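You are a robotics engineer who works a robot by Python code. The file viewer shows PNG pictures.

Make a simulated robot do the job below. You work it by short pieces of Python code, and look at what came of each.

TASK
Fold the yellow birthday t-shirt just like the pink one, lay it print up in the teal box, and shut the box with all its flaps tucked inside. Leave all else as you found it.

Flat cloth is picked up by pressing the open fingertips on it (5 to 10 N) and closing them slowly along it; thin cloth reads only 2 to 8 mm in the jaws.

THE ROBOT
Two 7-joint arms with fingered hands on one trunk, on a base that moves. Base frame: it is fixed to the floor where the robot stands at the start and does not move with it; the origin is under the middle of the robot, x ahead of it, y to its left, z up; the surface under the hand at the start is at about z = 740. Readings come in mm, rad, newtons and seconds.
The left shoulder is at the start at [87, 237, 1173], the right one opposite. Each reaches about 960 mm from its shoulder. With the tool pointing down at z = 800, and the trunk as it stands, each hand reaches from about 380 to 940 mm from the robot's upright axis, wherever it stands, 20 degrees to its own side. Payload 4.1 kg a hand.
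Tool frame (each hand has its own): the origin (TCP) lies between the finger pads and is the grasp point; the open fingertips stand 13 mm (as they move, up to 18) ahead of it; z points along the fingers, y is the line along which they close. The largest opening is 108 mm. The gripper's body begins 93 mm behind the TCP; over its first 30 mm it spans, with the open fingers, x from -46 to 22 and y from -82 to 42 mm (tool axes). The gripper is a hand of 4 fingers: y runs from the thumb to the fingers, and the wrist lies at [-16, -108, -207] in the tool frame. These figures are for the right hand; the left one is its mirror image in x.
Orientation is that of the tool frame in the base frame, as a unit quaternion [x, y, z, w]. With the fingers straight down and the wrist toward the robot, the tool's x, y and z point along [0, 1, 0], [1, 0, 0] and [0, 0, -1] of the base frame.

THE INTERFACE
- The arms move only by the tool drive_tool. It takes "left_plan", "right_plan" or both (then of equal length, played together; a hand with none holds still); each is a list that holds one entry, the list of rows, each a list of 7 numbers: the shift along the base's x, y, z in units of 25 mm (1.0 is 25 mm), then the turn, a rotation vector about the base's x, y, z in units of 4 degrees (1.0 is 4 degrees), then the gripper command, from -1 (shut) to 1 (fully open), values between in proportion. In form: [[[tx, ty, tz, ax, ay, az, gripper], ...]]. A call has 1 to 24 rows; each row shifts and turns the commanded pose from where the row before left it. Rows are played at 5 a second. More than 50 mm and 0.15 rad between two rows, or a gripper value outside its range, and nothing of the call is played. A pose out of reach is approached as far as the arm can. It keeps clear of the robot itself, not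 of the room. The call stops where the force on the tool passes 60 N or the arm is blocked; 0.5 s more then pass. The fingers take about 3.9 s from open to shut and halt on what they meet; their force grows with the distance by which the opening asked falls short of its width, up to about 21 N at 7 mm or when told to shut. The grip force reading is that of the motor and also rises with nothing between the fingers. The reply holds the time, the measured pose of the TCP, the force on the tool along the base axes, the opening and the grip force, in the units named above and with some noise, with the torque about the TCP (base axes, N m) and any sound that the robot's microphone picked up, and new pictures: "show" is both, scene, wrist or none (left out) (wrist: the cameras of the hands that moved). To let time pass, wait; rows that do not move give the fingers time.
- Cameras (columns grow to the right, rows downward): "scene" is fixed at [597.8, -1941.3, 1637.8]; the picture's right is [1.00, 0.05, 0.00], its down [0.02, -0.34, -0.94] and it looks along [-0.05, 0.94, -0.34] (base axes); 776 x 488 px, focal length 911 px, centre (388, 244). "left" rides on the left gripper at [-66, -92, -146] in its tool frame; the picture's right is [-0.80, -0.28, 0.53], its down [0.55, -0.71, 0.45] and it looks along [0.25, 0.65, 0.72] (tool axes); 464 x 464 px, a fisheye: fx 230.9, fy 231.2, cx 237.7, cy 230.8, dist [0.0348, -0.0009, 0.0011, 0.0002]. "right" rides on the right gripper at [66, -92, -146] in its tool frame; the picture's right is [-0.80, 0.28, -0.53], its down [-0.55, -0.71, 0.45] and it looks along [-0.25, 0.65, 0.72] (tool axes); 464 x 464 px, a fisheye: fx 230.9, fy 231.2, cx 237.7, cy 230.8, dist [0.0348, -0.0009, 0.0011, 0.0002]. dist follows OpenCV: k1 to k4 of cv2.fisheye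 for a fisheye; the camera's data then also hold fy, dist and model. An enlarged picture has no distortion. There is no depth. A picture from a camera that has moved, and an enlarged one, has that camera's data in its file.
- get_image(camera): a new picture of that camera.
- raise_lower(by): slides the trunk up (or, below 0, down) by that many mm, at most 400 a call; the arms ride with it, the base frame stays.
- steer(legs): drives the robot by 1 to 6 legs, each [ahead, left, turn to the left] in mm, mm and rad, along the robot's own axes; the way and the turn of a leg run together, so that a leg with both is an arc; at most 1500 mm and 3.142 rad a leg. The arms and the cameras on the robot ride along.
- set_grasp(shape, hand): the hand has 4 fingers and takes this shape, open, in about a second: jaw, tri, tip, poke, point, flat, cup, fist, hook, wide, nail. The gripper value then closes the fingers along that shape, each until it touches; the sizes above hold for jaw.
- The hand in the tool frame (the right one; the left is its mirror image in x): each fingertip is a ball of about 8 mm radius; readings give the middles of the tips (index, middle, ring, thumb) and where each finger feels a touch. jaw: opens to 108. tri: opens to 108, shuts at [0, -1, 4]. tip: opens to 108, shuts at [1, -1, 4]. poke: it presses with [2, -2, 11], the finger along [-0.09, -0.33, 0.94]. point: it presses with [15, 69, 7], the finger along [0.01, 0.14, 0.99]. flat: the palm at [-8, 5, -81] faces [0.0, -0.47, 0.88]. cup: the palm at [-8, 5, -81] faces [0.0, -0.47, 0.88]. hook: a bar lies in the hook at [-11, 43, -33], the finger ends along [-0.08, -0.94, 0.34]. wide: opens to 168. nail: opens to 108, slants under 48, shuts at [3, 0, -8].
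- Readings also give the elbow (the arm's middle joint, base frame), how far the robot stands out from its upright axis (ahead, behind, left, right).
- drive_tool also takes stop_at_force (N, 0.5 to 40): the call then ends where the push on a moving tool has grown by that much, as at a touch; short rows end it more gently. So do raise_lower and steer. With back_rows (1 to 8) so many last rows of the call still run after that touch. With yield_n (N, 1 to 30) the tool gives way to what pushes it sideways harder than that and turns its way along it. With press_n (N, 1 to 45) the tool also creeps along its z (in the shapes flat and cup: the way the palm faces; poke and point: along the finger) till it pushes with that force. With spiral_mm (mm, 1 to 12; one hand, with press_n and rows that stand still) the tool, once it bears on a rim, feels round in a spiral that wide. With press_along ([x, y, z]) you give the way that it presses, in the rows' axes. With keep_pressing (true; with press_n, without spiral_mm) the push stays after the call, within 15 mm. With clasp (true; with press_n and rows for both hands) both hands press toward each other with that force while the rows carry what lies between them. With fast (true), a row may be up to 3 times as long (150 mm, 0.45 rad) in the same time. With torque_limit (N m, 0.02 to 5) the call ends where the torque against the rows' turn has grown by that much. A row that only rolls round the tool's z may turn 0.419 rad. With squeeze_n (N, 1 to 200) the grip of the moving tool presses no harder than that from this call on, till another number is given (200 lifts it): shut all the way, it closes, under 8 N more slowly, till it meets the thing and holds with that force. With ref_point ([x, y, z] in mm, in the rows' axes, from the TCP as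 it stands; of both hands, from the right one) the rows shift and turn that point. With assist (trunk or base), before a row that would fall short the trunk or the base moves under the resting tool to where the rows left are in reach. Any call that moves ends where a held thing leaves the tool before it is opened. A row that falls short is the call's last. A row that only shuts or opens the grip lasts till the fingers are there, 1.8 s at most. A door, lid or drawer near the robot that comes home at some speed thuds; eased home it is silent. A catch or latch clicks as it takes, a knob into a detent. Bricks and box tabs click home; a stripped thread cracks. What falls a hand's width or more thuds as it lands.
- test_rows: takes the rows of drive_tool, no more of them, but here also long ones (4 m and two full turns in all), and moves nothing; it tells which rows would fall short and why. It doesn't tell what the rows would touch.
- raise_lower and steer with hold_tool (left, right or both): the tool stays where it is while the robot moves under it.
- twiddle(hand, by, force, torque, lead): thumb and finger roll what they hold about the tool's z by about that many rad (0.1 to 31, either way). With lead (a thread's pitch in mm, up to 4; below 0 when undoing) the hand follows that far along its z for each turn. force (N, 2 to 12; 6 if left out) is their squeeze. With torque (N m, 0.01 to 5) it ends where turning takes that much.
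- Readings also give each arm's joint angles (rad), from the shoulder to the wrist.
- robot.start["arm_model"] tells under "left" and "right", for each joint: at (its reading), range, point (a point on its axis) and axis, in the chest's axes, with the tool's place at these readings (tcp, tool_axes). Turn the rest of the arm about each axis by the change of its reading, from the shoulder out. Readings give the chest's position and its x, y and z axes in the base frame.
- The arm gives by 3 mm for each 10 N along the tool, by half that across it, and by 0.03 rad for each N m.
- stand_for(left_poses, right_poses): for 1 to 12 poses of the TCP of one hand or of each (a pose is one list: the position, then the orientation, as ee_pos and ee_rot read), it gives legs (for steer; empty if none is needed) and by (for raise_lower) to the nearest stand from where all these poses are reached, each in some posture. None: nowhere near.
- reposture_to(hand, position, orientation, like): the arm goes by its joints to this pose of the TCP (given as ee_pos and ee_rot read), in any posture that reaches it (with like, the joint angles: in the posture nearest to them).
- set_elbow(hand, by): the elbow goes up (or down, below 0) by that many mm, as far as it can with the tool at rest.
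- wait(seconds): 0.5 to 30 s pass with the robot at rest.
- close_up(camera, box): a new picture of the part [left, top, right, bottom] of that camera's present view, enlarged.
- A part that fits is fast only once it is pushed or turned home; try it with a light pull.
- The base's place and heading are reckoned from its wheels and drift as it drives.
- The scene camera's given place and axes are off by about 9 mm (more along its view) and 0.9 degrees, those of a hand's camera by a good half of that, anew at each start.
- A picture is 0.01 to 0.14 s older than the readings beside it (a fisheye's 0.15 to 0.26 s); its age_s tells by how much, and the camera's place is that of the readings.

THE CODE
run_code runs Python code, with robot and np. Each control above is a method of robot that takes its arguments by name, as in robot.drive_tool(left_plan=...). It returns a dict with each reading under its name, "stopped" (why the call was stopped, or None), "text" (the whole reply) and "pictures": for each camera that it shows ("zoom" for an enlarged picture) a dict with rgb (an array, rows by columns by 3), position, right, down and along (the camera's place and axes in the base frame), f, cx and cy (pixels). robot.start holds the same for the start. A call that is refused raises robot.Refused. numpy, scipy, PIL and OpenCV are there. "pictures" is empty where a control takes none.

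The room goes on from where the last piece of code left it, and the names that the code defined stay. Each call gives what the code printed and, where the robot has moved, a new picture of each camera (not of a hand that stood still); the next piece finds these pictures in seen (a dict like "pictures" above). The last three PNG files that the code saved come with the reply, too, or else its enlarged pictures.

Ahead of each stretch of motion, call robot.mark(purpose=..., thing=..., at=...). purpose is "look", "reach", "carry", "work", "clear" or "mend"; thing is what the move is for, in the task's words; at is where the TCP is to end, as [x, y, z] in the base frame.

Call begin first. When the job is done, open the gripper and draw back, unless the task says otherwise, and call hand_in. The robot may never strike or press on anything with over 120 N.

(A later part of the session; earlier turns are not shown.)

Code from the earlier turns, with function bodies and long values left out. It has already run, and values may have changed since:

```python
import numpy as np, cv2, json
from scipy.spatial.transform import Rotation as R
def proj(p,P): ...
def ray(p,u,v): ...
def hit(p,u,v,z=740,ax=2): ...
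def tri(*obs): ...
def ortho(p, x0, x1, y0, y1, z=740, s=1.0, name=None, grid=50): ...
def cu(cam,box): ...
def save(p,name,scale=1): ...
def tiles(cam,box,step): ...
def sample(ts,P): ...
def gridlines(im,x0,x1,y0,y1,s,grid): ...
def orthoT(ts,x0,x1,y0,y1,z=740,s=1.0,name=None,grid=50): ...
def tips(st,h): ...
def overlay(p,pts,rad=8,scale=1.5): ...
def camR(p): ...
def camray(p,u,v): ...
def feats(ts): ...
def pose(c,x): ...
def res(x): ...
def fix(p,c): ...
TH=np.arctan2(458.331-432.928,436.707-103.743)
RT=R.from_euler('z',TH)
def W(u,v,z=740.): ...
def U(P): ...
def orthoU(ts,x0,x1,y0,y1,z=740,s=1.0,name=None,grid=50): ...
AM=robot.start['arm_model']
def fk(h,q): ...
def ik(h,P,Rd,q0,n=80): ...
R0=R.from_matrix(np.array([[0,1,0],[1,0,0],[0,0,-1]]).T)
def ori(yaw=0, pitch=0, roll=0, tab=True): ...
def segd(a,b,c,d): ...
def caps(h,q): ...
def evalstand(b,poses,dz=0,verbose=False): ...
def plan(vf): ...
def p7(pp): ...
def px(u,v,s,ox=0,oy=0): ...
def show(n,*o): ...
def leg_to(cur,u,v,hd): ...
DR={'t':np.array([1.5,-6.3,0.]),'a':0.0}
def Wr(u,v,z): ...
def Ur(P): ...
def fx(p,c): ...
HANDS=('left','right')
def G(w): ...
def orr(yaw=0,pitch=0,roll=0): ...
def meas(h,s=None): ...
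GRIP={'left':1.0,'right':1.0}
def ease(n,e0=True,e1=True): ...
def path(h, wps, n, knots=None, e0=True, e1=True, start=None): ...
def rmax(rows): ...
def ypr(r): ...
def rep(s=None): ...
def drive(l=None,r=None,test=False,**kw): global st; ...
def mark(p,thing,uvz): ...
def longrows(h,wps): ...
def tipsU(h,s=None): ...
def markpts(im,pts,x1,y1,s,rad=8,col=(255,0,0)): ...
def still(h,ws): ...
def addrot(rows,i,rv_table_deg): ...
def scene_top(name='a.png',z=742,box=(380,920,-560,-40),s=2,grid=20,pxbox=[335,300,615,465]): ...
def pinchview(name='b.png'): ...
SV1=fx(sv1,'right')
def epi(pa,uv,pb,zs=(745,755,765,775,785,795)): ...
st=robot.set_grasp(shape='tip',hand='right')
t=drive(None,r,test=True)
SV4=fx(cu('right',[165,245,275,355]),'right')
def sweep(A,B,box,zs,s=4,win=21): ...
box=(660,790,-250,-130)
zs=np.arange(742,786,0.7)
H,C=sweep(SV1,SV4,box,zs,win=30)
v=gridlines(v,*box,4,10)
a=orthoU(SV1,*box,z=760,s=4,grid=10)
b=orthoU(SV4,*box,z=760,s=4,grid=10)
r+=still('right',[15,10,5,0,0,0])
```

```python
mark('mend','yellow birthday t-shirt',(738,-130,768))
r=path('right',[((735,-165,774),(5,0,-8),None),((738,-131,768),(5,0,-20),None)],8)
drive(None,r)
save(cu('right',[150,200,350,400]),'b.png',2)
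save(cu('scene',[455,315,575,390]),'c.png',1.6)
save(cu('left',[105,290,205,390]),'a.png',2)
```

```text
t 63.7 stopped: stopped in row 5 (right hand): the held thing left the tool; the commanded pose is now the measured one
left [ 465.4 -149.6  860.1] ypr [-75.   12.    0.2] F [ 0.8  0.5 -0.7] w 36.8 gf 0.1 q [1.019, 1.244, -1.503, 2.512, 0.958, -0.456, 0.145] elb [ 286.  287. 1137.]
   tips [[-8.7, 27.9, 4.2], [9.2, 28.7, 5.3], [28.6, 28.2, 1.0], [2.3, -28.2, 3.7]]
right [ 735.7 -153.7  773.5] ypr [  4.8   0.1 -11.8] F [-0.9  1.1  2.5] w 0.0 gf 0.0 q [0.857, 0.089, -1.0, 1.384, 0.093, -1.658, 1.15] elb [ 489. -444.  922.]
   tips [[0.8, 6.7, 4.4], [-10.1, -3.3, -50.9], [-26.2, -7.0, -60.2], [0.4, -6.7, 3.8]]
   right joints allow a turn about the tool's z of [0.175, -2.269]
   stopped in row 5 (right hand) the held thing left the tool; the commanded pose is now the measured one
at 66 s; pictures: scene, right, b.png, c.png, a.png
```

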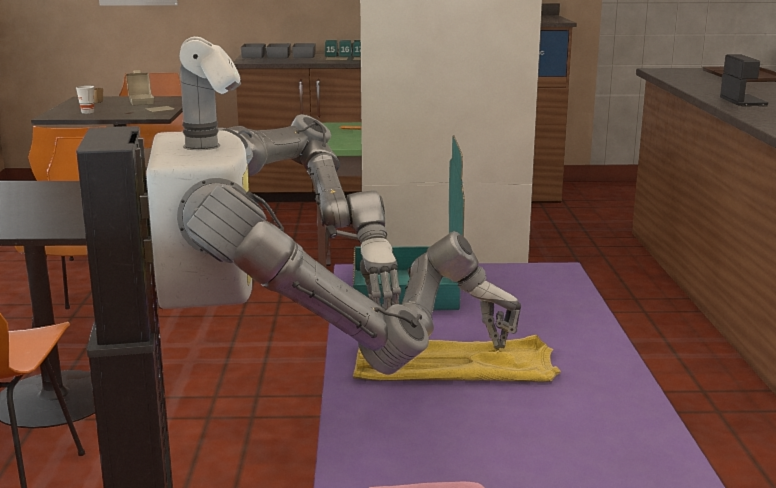

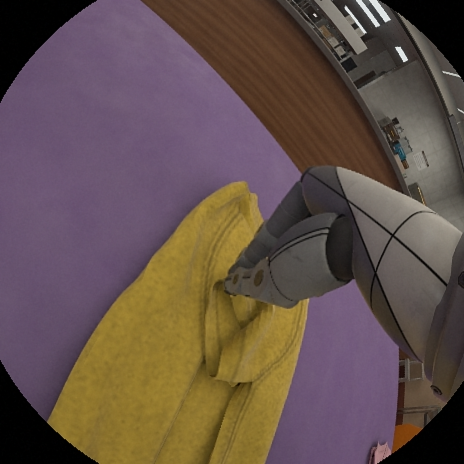

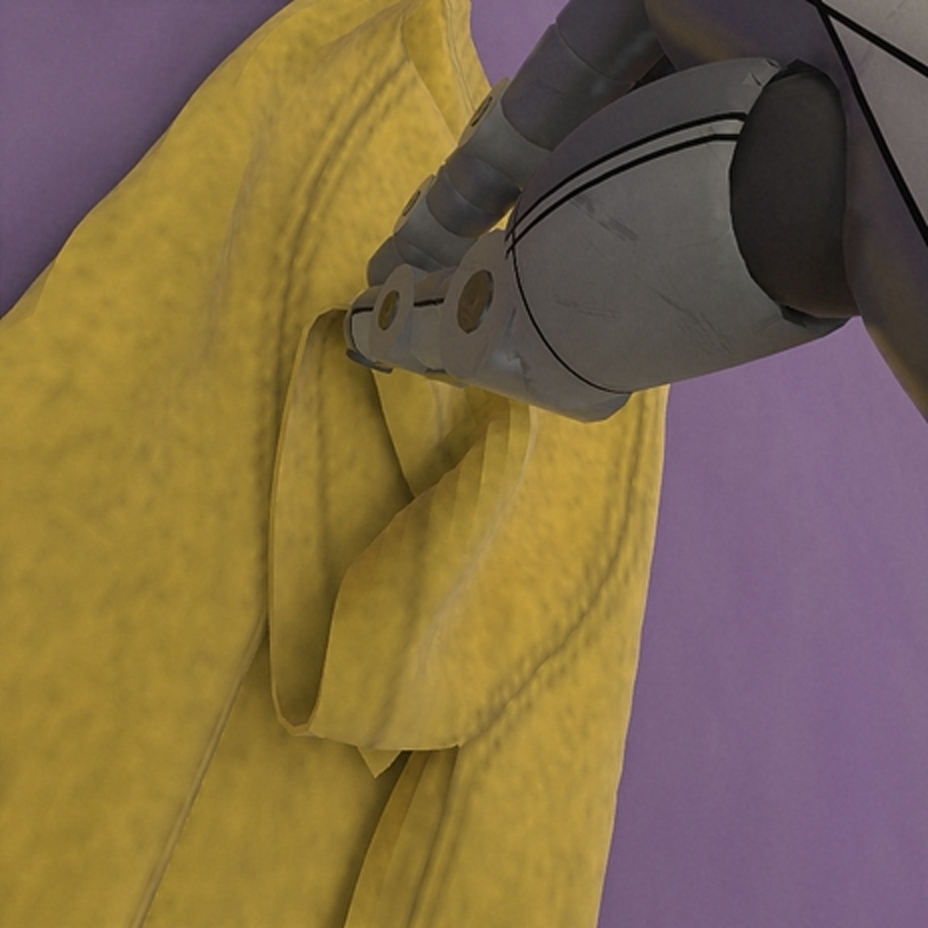

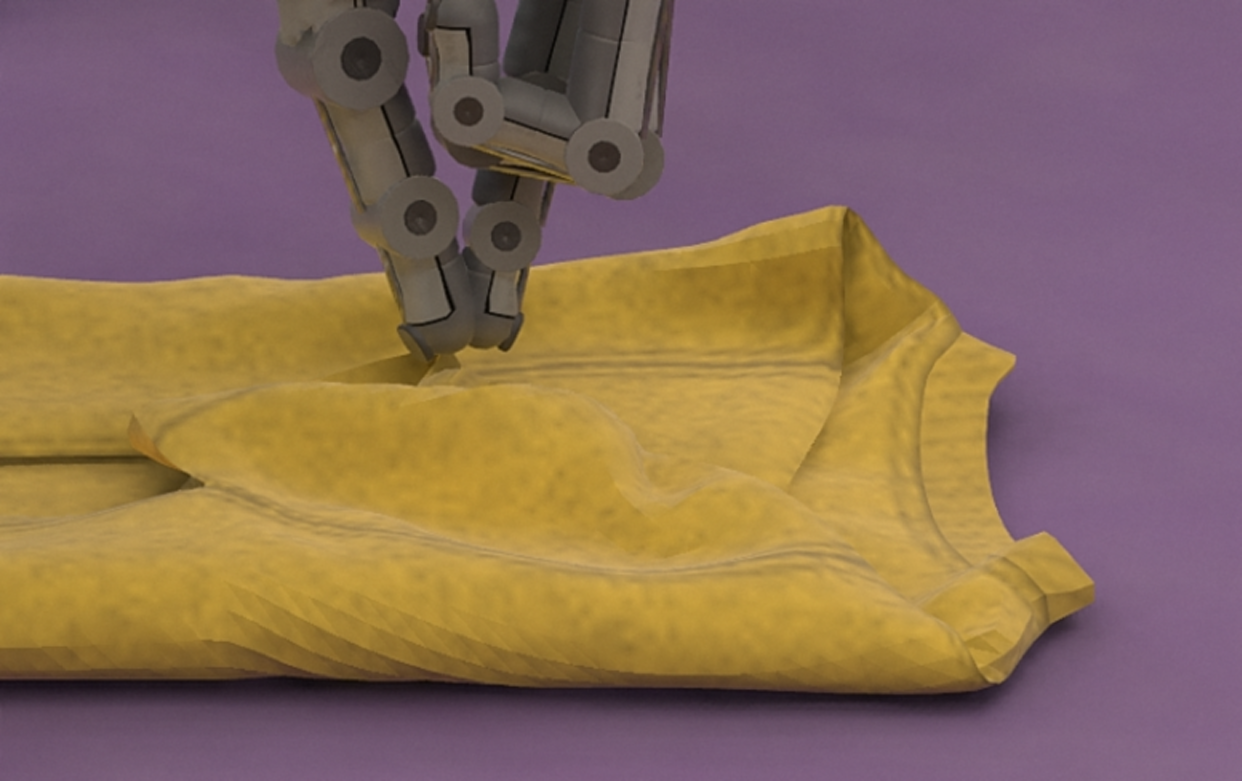

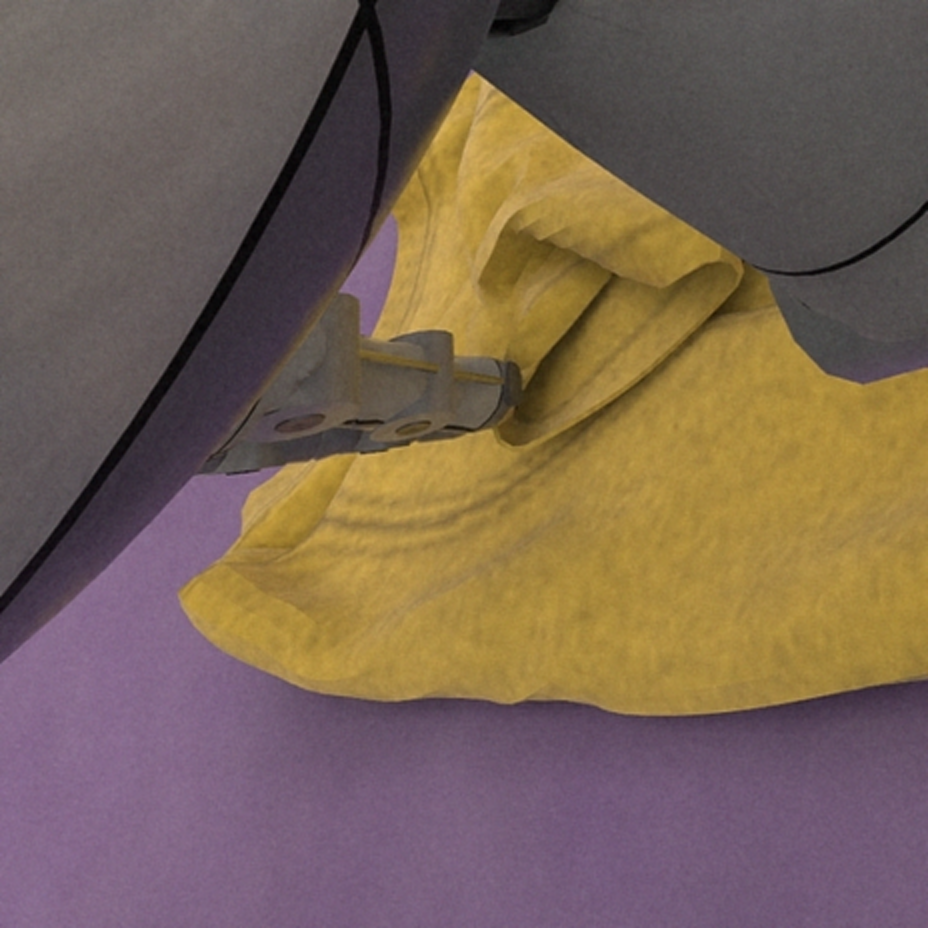

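```python
SV5=fx(cu('right',[190,260,320,390]),'right'); SV6=fx(cu('left',[140,295,200,355]),'left')
box=(650,790,-250,-110)
ims=[]
for z in(752,760,770):
    ims.append(np.vstack([orthoU(SV5,*box,z=z,s=3.5,grid=10),orthoU(SV6,*box,z=z,s=3.5,grid=10)]))
save(np.hstack(ims),'a.png')
```

```text
at 68 s; pictures: a.png
```

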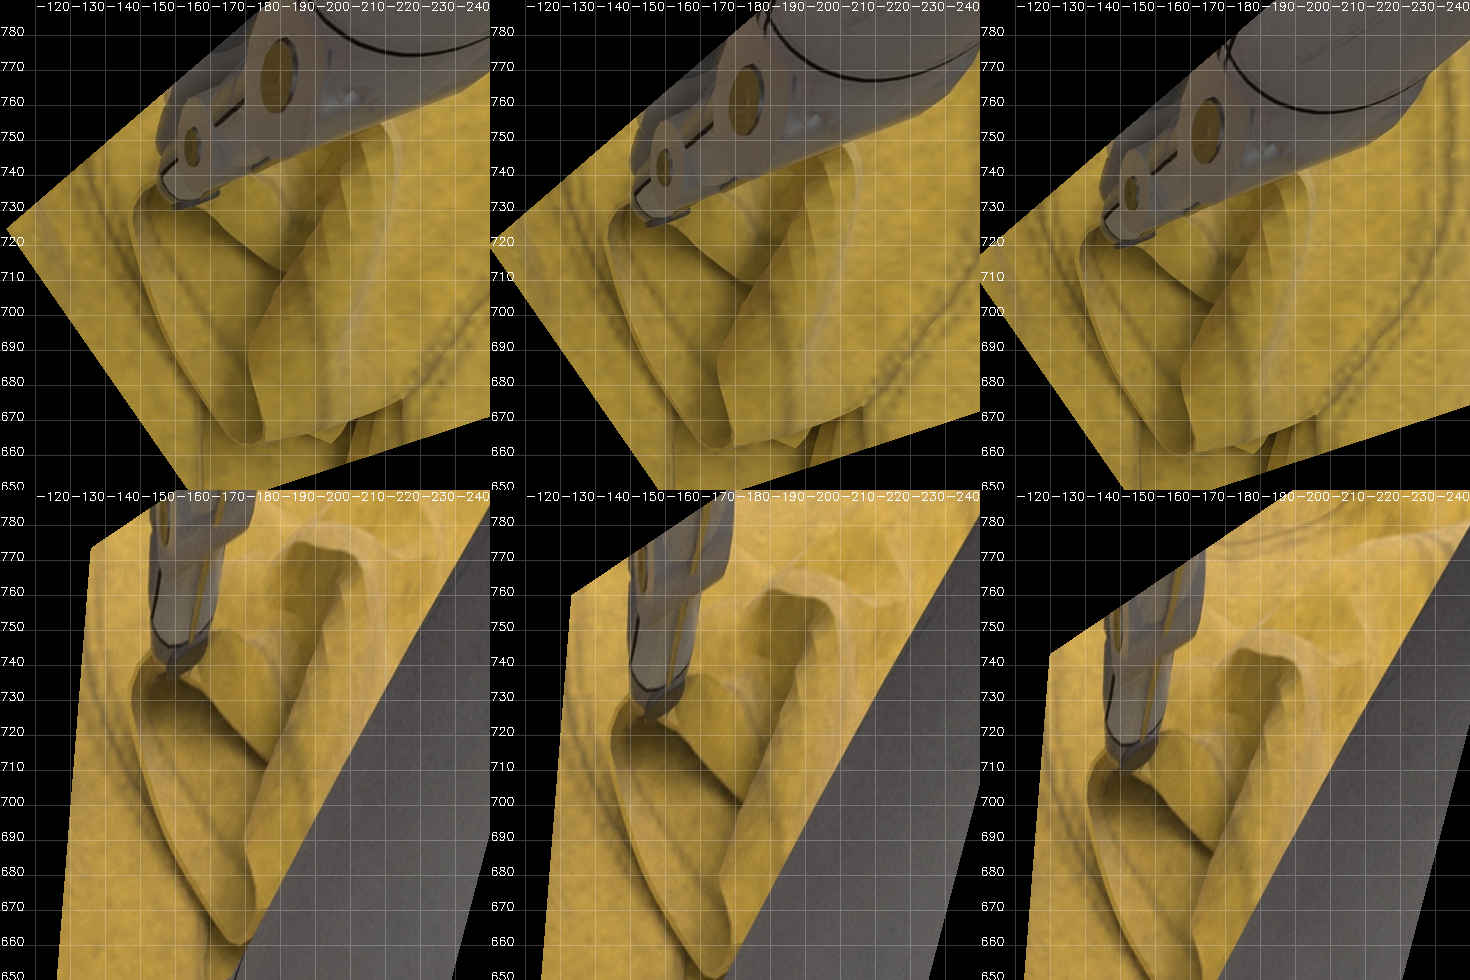

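```python
mark('mend','yellow birthday t-shirt',(748,-151,761))
r=path('right',[((731,-172,777),(5,0,-15),None),((728,-181,770),(5,0,-15),None),((728,-181,761),(5,0,-15),None),((747,-152,761),(5,0,-15),None)],12,knots=[0.2,0.36,0.52,1])
drive(None,r)
save(cu('right',[150,200,350,400]),'b.png',2)
save(cu('scene',[455,315,575,390]),'c.png',1.6)
save(cu('left',[105,290,205,390]),'a.png',2)
```

```text
t 71.6 stopped: None
left [ 465.4 -150.1  860.2] ypr [-75.   12.    0.2] F [ 0.5  0.5 -0.5] w 36.8 gf 0.0 q [1.018, 1.244, -1.503, 2.512, 0.958, -0.454, 0.147] elb [ 286.  287. 1136.]
   tips [[-8.7, 27.9, 4.2], [9.2, 28.7, 5.3], [28.6, 28.2, 1.0], [2.3, -28.2, 3.7]]
right [ 747.1 -152.9  761.4] ypr [  4.8   0.2 -14.9] F [-0.4  1.   1.4] w 0.0 gf 21.0 q [0.883, 0.059, -1.021, 1.278, 0.086, -1.632, 1.131] elb [ 489. -430.  927.]
   tips [[1.2, 4.7, 4.6], [-8.3, -1.7, -63.1], [-26.8, -3.6, -71.1], [1.8, -4.7, 3.7]]
   right joints allow a turn about the tool's z of [0.349, -2.094]
at 72 s; pictures: scene, right, b.png, c.png, a.png
```

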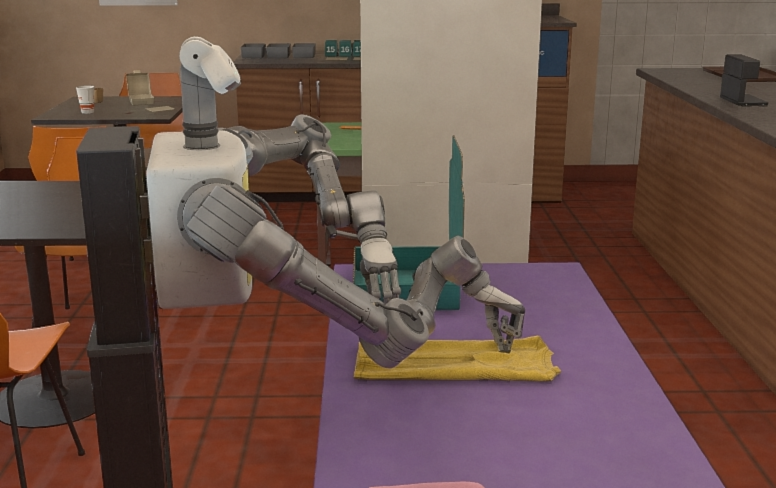

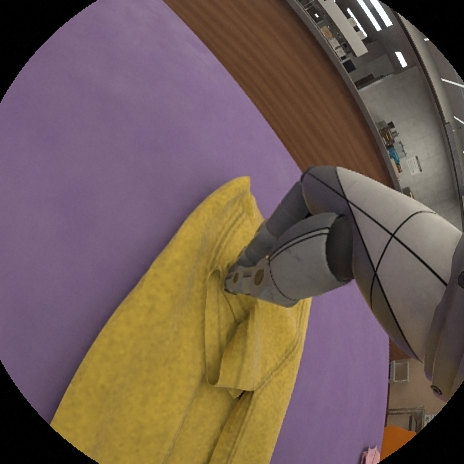

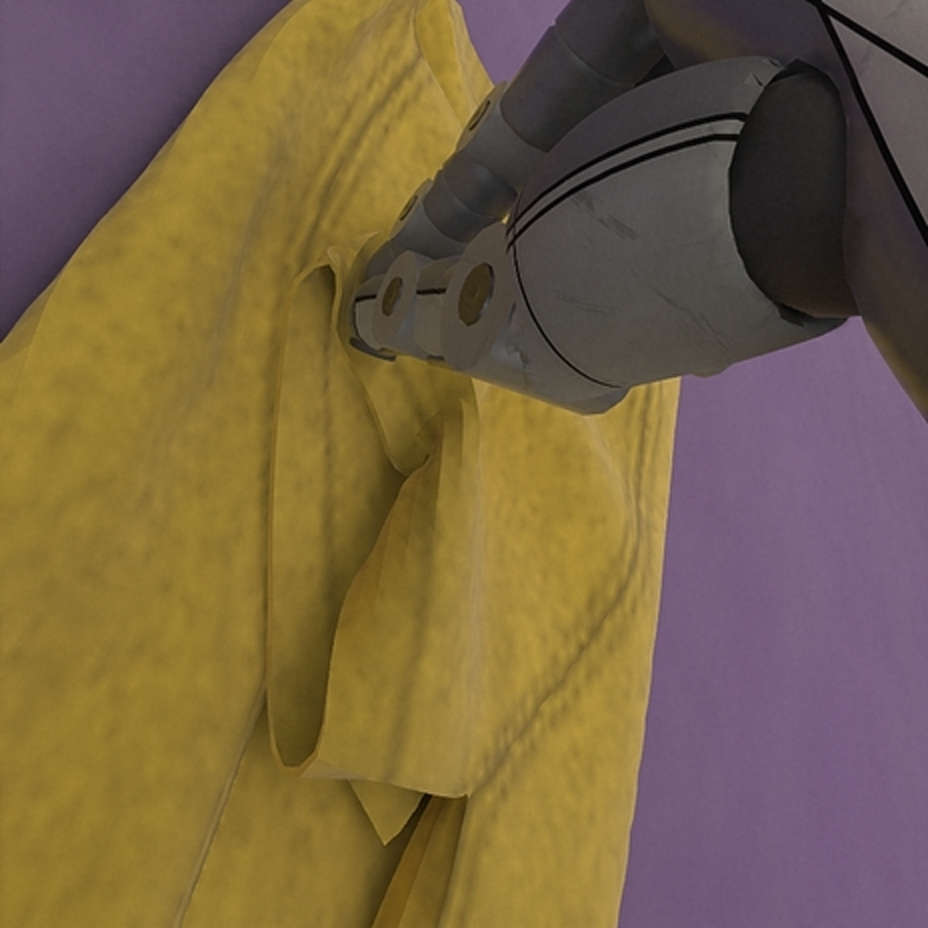

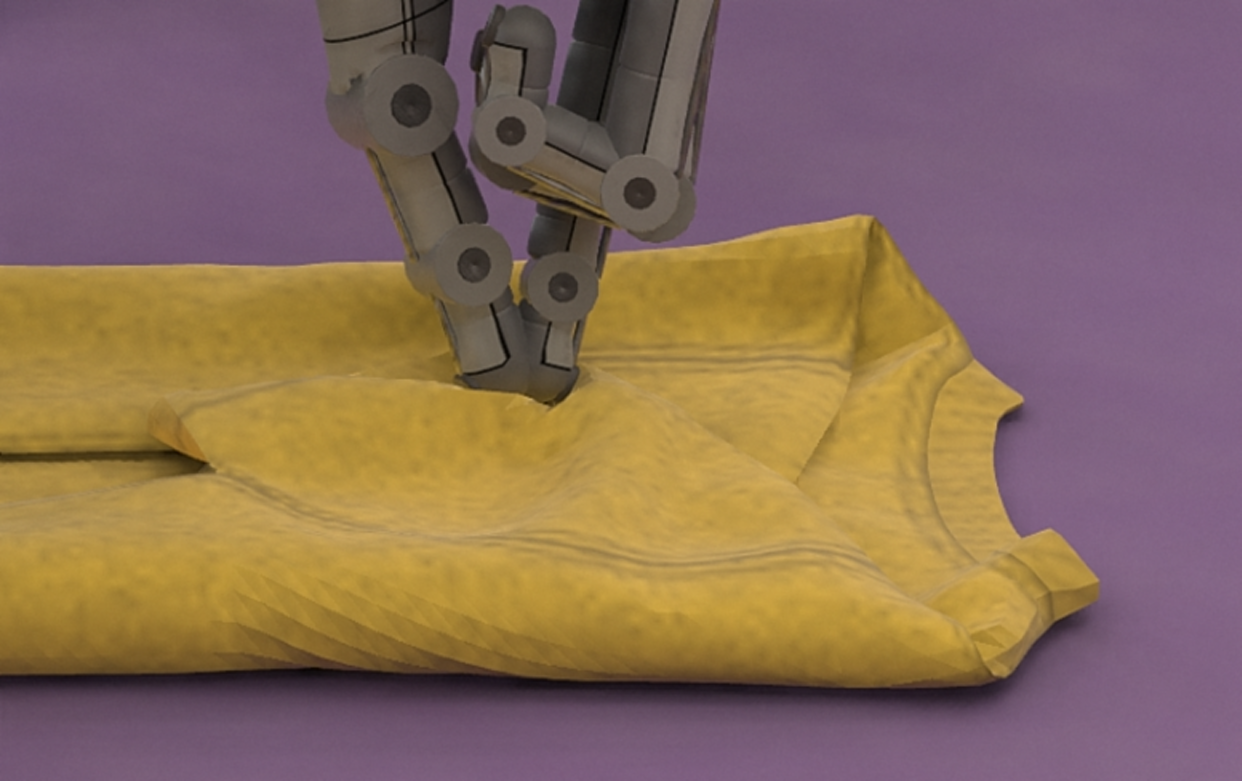

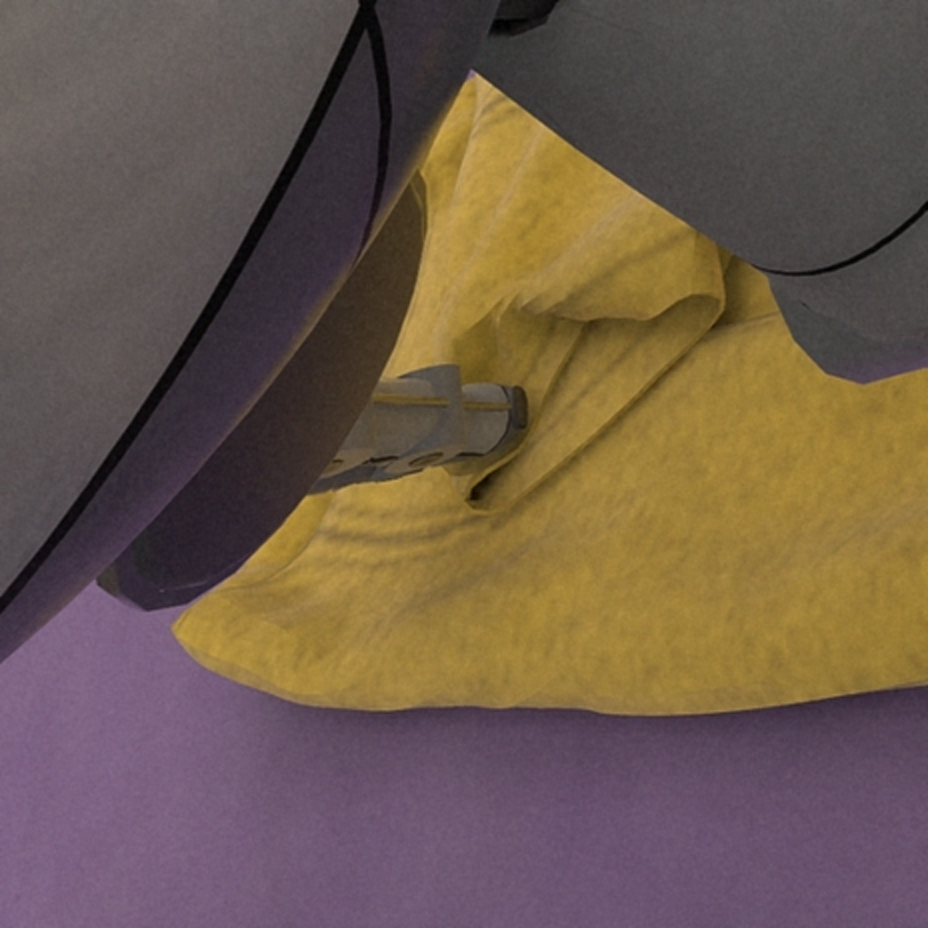

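```python
mark('mend','yellow birthday t-shirt',(765,-125,815))
r=path('right',[((757,-129,762),(5,0,-15),None),((763,-122,775),(5,0,-13),None),((768,-150,830),(15,0,-3),None)],11,knots=[0.45,0.62,1])
drive(None,r)
save(cu('right',[130,220,330,420]),'b.png',2)
save(cu('scene',[455,315,575,390]),'c.png',1.6)
save(cu('left',[105,290,205,390]),'a.png',2)
```

```text
t 74.6 stopped: None
left [ 465.3 -150.1  860.2] ypr [-75.   12.    0.2] F [ 0.6  0.7 -0.4] w 36.8 gf 0.1 q [1.019, 1.244, -1.503, 2.512, 0.96, -0.454, 0.145] elb [ 286.  288. 1137.]
   tips [[-8.7, 27.9, 4.2], [9.2, 28.7, 5.3], [28.6, 28.2, 1.0], [2.3, -28.2, 3.7]]
right [ 768.4 -149.2  829.7] ypr [15.3 -0.  -3. ] F [ 0.3 -0.  -0.4] w 0.0 gf 2.7 q [0.894, 0.176, -0.873, 1.491, 0.248, -1.527, 0.977] elb [ 511. -472.  940.]
   tips [[2.1, 5.4, 5.1], [-9.2, -3.9, -56.3], [-26.2, -7.5, -63.8], [0.7, -7.3, 2.8]]
   right joints allow a turn about the tool's z of [1.396, -2.094]
at 75 s; pictures: scene, right, b.png, c.png, a.png
```

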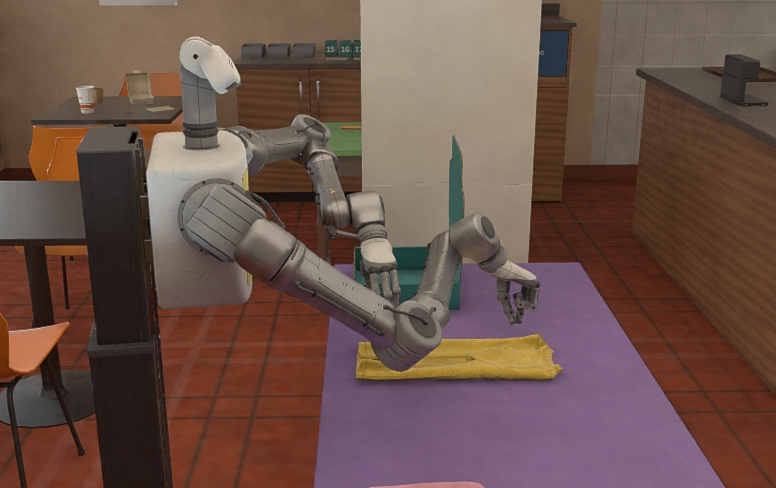

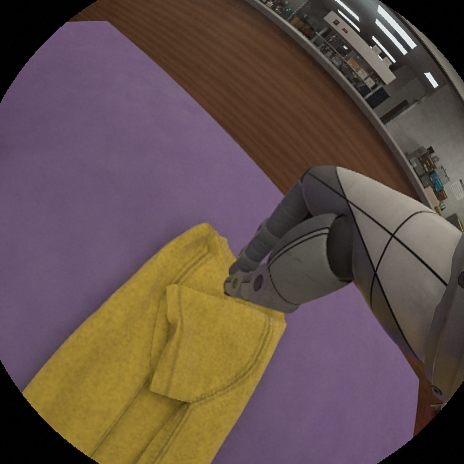

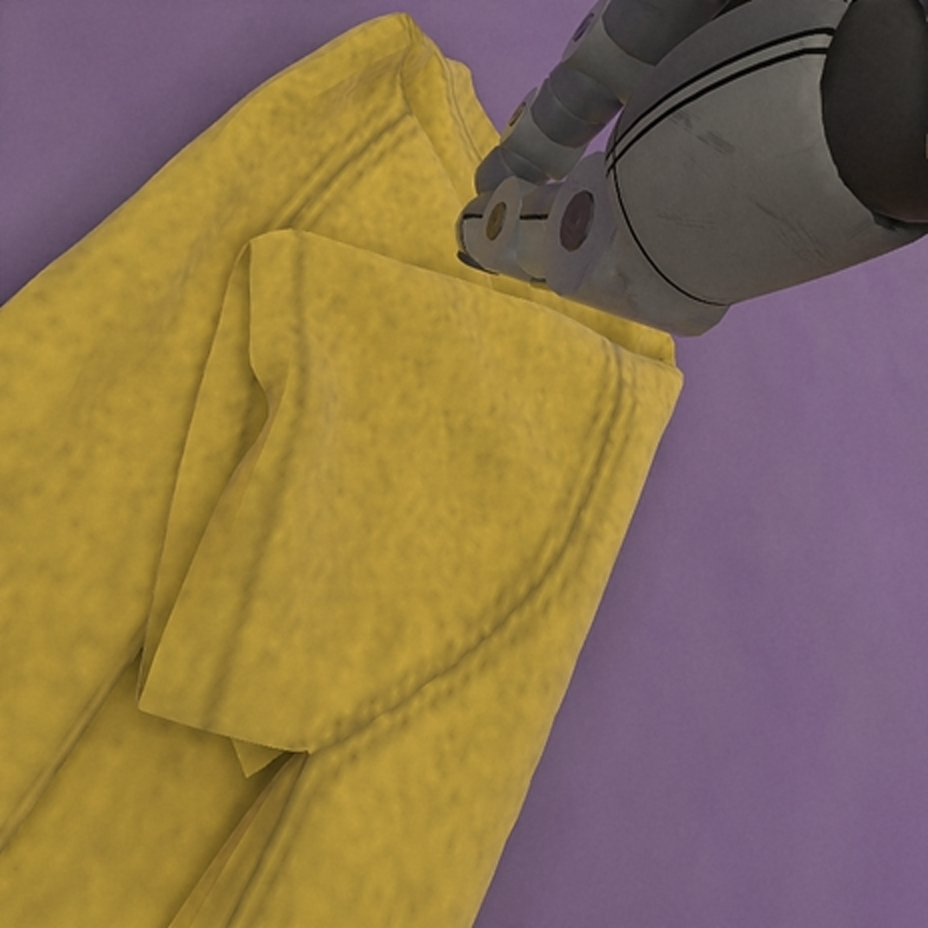

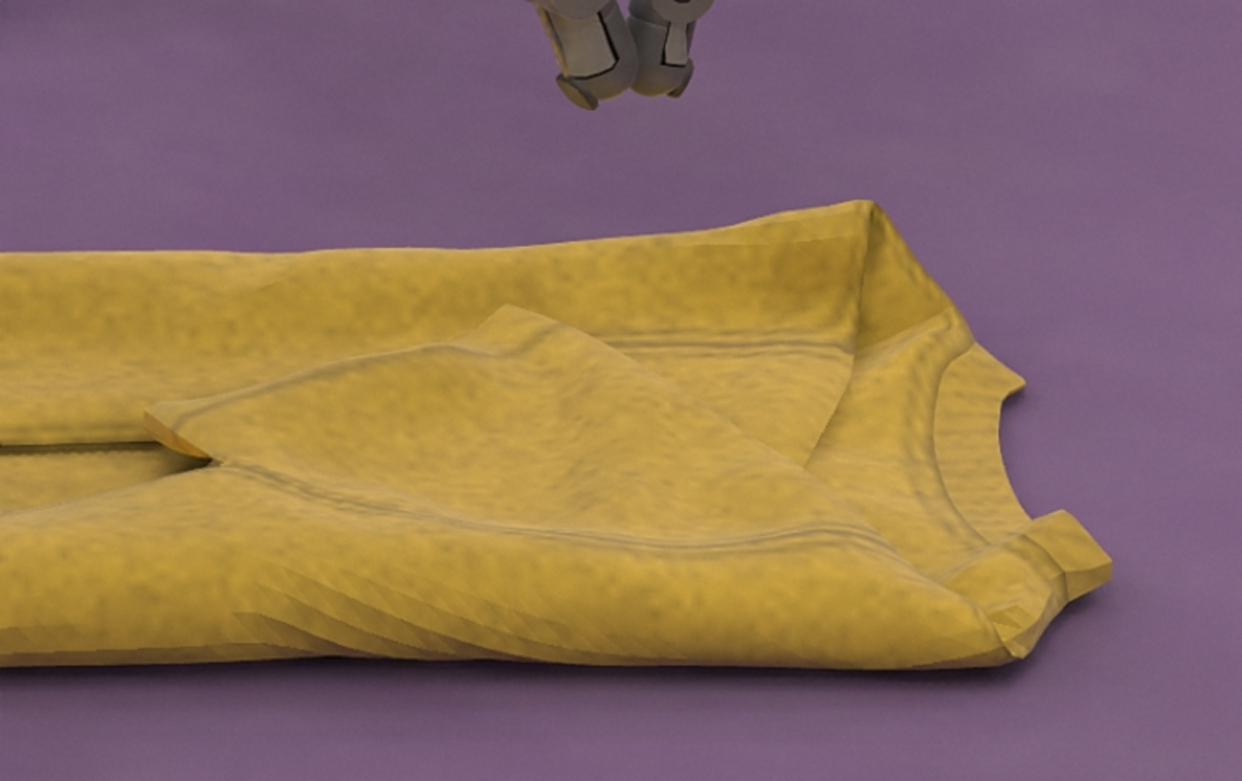

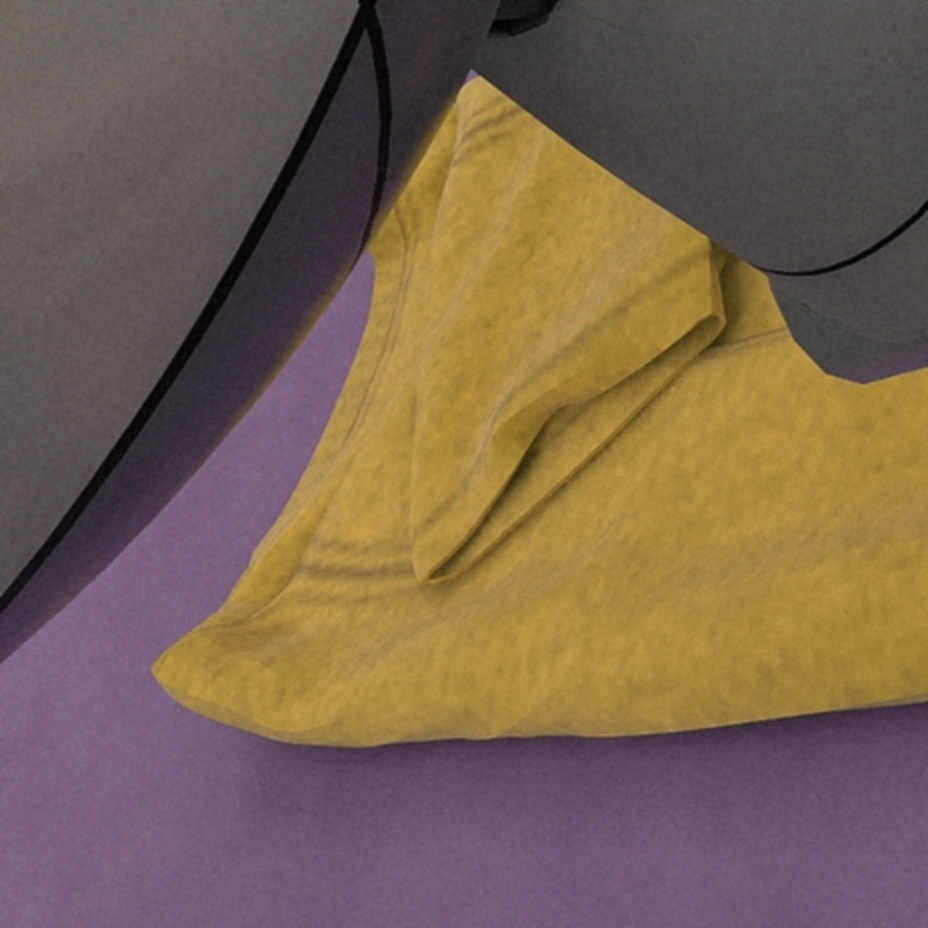

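```python
tr=fx(tiles('right',[10,210,300,464],130),'right'); tl=fx(tiles('left',[100,230,360,400],120),'left')
_,ts=scene_top(name=None)
box=(380,920,-320,-40)
save(np.hstack([orthoU(t,*box,z=748,s=2,grid=20) for t in(tr,tl,ts)]),'a.png')
save(cu('scene',[345,315,575,400]),'c.png',1.8)
```

```text
at 75 s; pictures: a.png, c.png
```

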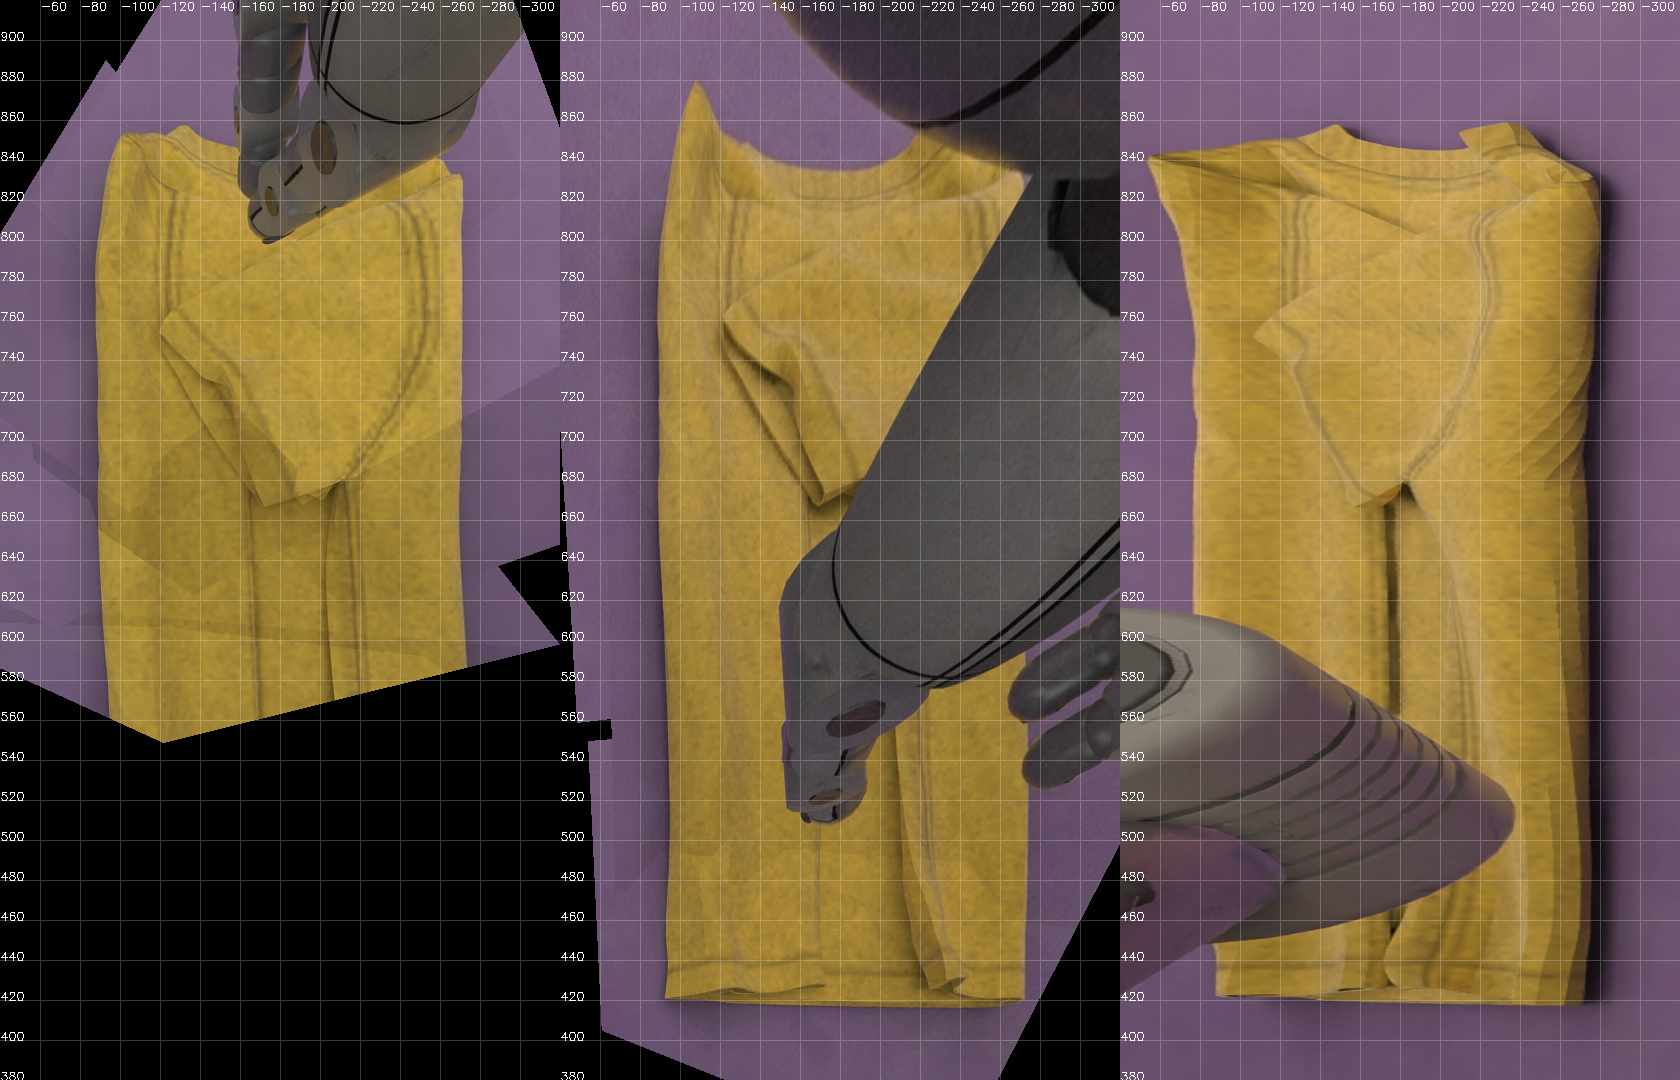

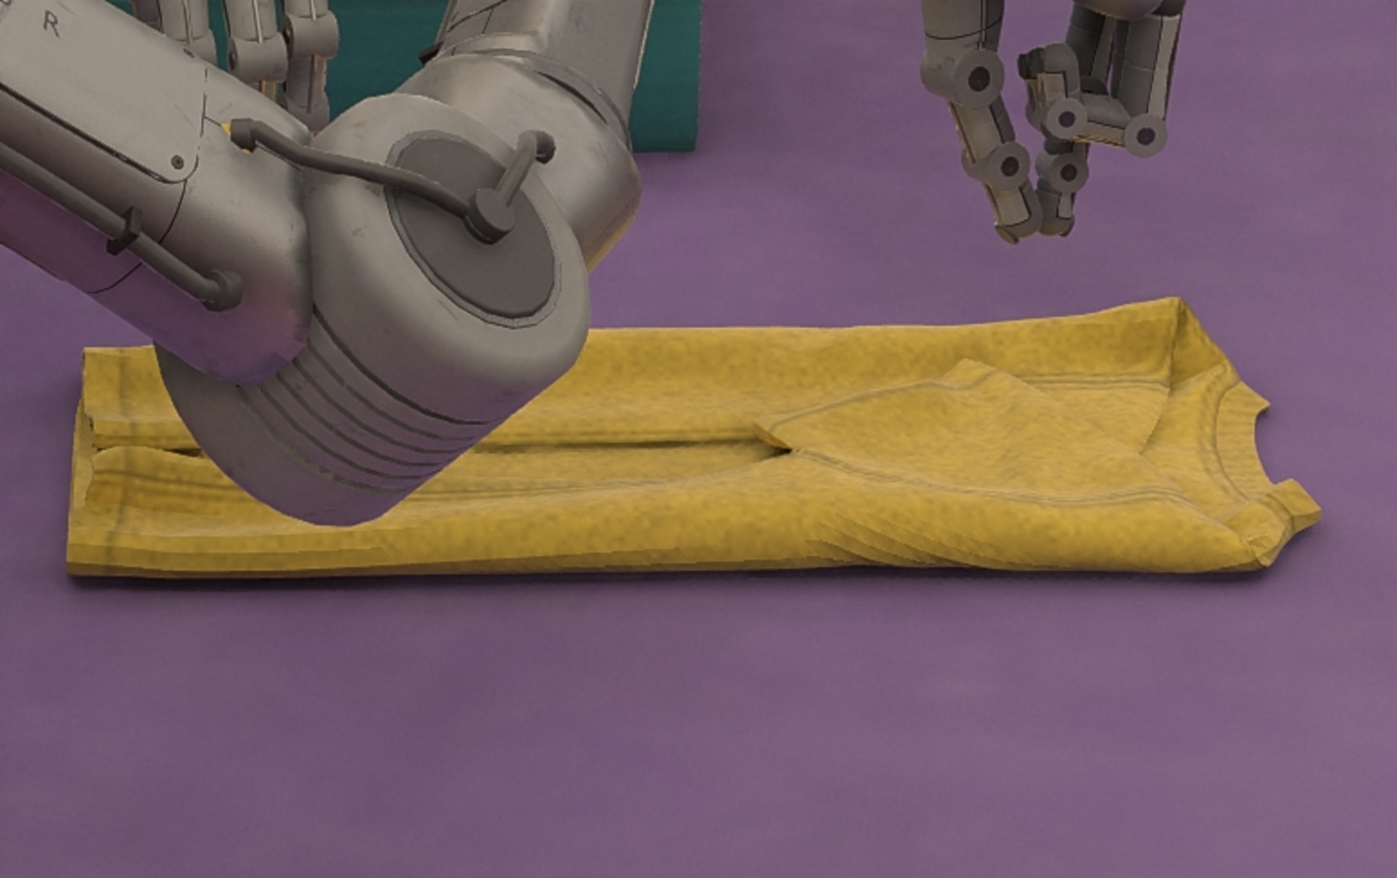

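```python
def oriF(yaw,tilt): # yawed grasp, then tilted about the fold axis (fingers swing forward)
    return R.from_euler('z',DR['a'])*RT*R.from_euler('y',-tilt,degrees=True)*R.from_euler('z',yaw,degrees=True)*R0
def ev2(b,poses,dz=0):
    Rb=R.from_euler('z',b[2],degrees=True); q={h:np.array(AM[h]['at']) for h in HANDS}
    for name,pr,pl in poses:
        o=[]
        for h,pp in(('right',pr),('left',pl)):
            P=Rb.inv().apply(np.array(pp[0],float)-[b[0],b[1],0])-[6.5,0,1164.3+dz]
            q[h],e1,e2=ik(h,P,(Rb.inv()*RT.inv()*pp[1]).as_matrix(),q[h],n=150)
            pts=fk(h,q[h])[2]; tw=lambda p:np.round(Rb.apply(p+[6.5,0,1164.3+dz])+[b[0],b[1],0])
            o.append((round(e1+300*e2),np.round(q[h],2),tw(pts[3]),tw(pts[5])))
        c=min(segd(a[0],a[1],b_[0],b_[1])-a[2]-b_[2] for a in caps('left',q['left']) for b_ in caps('right',q['right']))
        print(name,round(c));print('   R',*o[0]);print('   L',*o[1])
P3=[('grasp',((803,-248,755),oriF(22,0)),((808,-116,755),oriF(-22,0))),
    ('top',((640,-248,915),oriF(22,22)),((640,-116,915),oriF(-22,22))),
    ('end',((462,-248,790),oriF(22,42)),((462,-116,790),oriF(-22,42)))]
ev2((-10,-182,0),P3)
```

```text
grasp 29
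   R 0 [ 0.94  0.29 -0.81  1.04  0.62 -0.96  0.41] [ 402. -454.  968.] [ 709. -304.  962.]
   L 0 [ 1.12  0.43 -1.28  1.06  0.87 -0.76  0.67] [ 431.  121. 1031.] [714. -60. 962.]
top 29
   R 0 [ 0.65  0.51 -0.79  2.09  0.11 -1.37  0.73] [ 322. -559.  910.] [ 475. -304. 1072.]
   L 0 [ 0.94  0.79 -1.21  2.11  0.17 -1.25  1.19] [ 372.  260. 1030.] [ 475.  -60. 1072.]
end 29
   R 0 [ 0.03  0.52 -1.05  2.11 -0.95 -0.95  1.03] [  89. -587.  820.] [ 253. -304.  881.]
   L 0 [ 0.46  0.71 -1.52  2.13 -0.9  -1.34  1.41] [235. 272. 893.] [253. -60. 881.]
at 75 s; pictures: none, as the robot has not moved
```

```python
def leg_to(u,v,hd):
    cur=st['robot x, y, heading']
    P=Wr(u,v,0)[:2]-np.array(cur[:2]); th=TH+DR['a']+np.radians(hd)-cur[2]
    a=-(cur[2]+th/2); d=np.array([[np.cos(a),-np.sin(a)],[np.sin(a),np.cos(a)]])@P/np.sinc(th/2/np.pi)
    return [float(d[0]),float(d[1]),float(th)]
PRE={'right':tr,'left':tl,'scene':ts}
mark('reach','yellow birthday t-shirt',(803,-248,757))
st=robot.set_grasp(shape='jaw',hand='right'); GRIP['right']=1.0
lg=leg_to(-10,-182,0); print(lg)
st=robot.steer(legs=[lg]); rep(); print(st['robot x, y, heading'])
```

```text
[-79.2764871647283, 134.95988188728234, -0.17285397926898582]
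t 77.0 stopped: None
left [398.5 -90.5 860. ] ypr [-85.2  11.8   0.2] F [-0.5  0.6  0.1] w 36.8 gf 0.1 q [1.019, 1.241, -1.503, 2.51, 0.96, -0.456, 0.147] elb [ 298.  374. 1136.]
   tips [[-8.7, 27.9, 4.2], [9.2, 28.7, 5.3], [28.6, 28.2, 1.0], [2.3, -28.2, 3.7]]
right [ 696.5 -143.4  828.5] ypr [ 5.  -0.2 -2.9] F [-1.2 -0.3 -0.5] w 104.1 gf 0.0 q [0.892, 0.178, -0.871, 1.492, 0.25, -1.527, 0.977] elb [ 385. -414.  940.]
   tips [[8.4, 61.6, 4.0], [-9.4, 61.7, 4.6], [-27.2, 61.5, 0.7], [-6.8, -61.2, 1.7]]
[11.3, -184.0, 0.073]
at 77 s; pictures: scene, right, left
```

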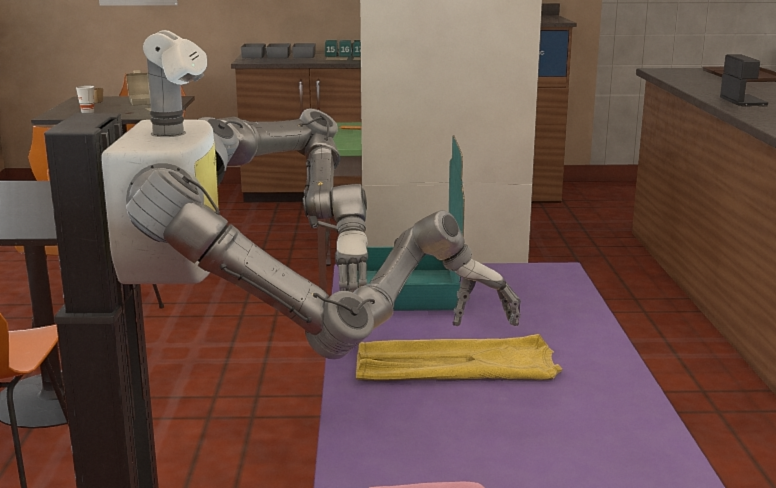

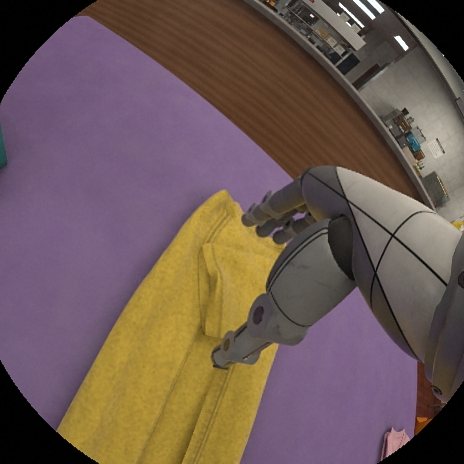

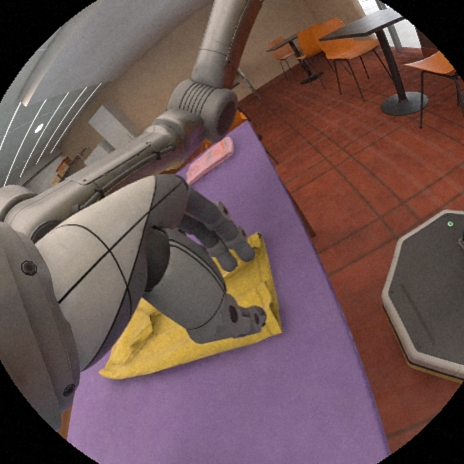

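```python
tr=fx(tiles('right',[50,170,300,464],130),'right'); tl=fx(tiles('left',[90,220,300,400],120),'left')
_,ts=scene_top(name=None)
box=(380,920,-320,-40)
ims=[orthoU(t,*box,z=748,s=2,grid=20) for t in(tr,tl,ts)]
save(np.hstack(ims),'a.png')
def shift(A,B,box,z):
    f=lambda t:(lambda g:cv2.GaussianBlur(g,(0,0),1)-cv2.GaussianBlur(g,(0,0),6))(orthoU(t,*box,z=z,s=3,grid=0).astype(np.float32).mean(-1))
    a=f(A);b=f(B);m=45
    c=cv2.matchTemplate(b,a[m:-m,m:-m],cv2.TM_CCOEFF_NORMED);i,j=np.unravel_index(c.argmax(),c.shape)
    return round(-(i-m)/3,1),round(-(j-m)/3,1),round(float(c.max()),2)
print(shift(PRE['right'],tr,(580,690,-230,-130),746),shift(PRE['right'],tr,(700,800,-170,-80),752),shift(PRE['left'],tl,(400,480,-180,-80),746))
```

```text
(np.float64(-0.7), np.float64(1.3), 0.36) (np.float64(-2.0), np.float64(0.3), 0.74) (np.float64(1.3), np.float64(-3.3), 0.24)
at 77 s; pictures: a.png
```

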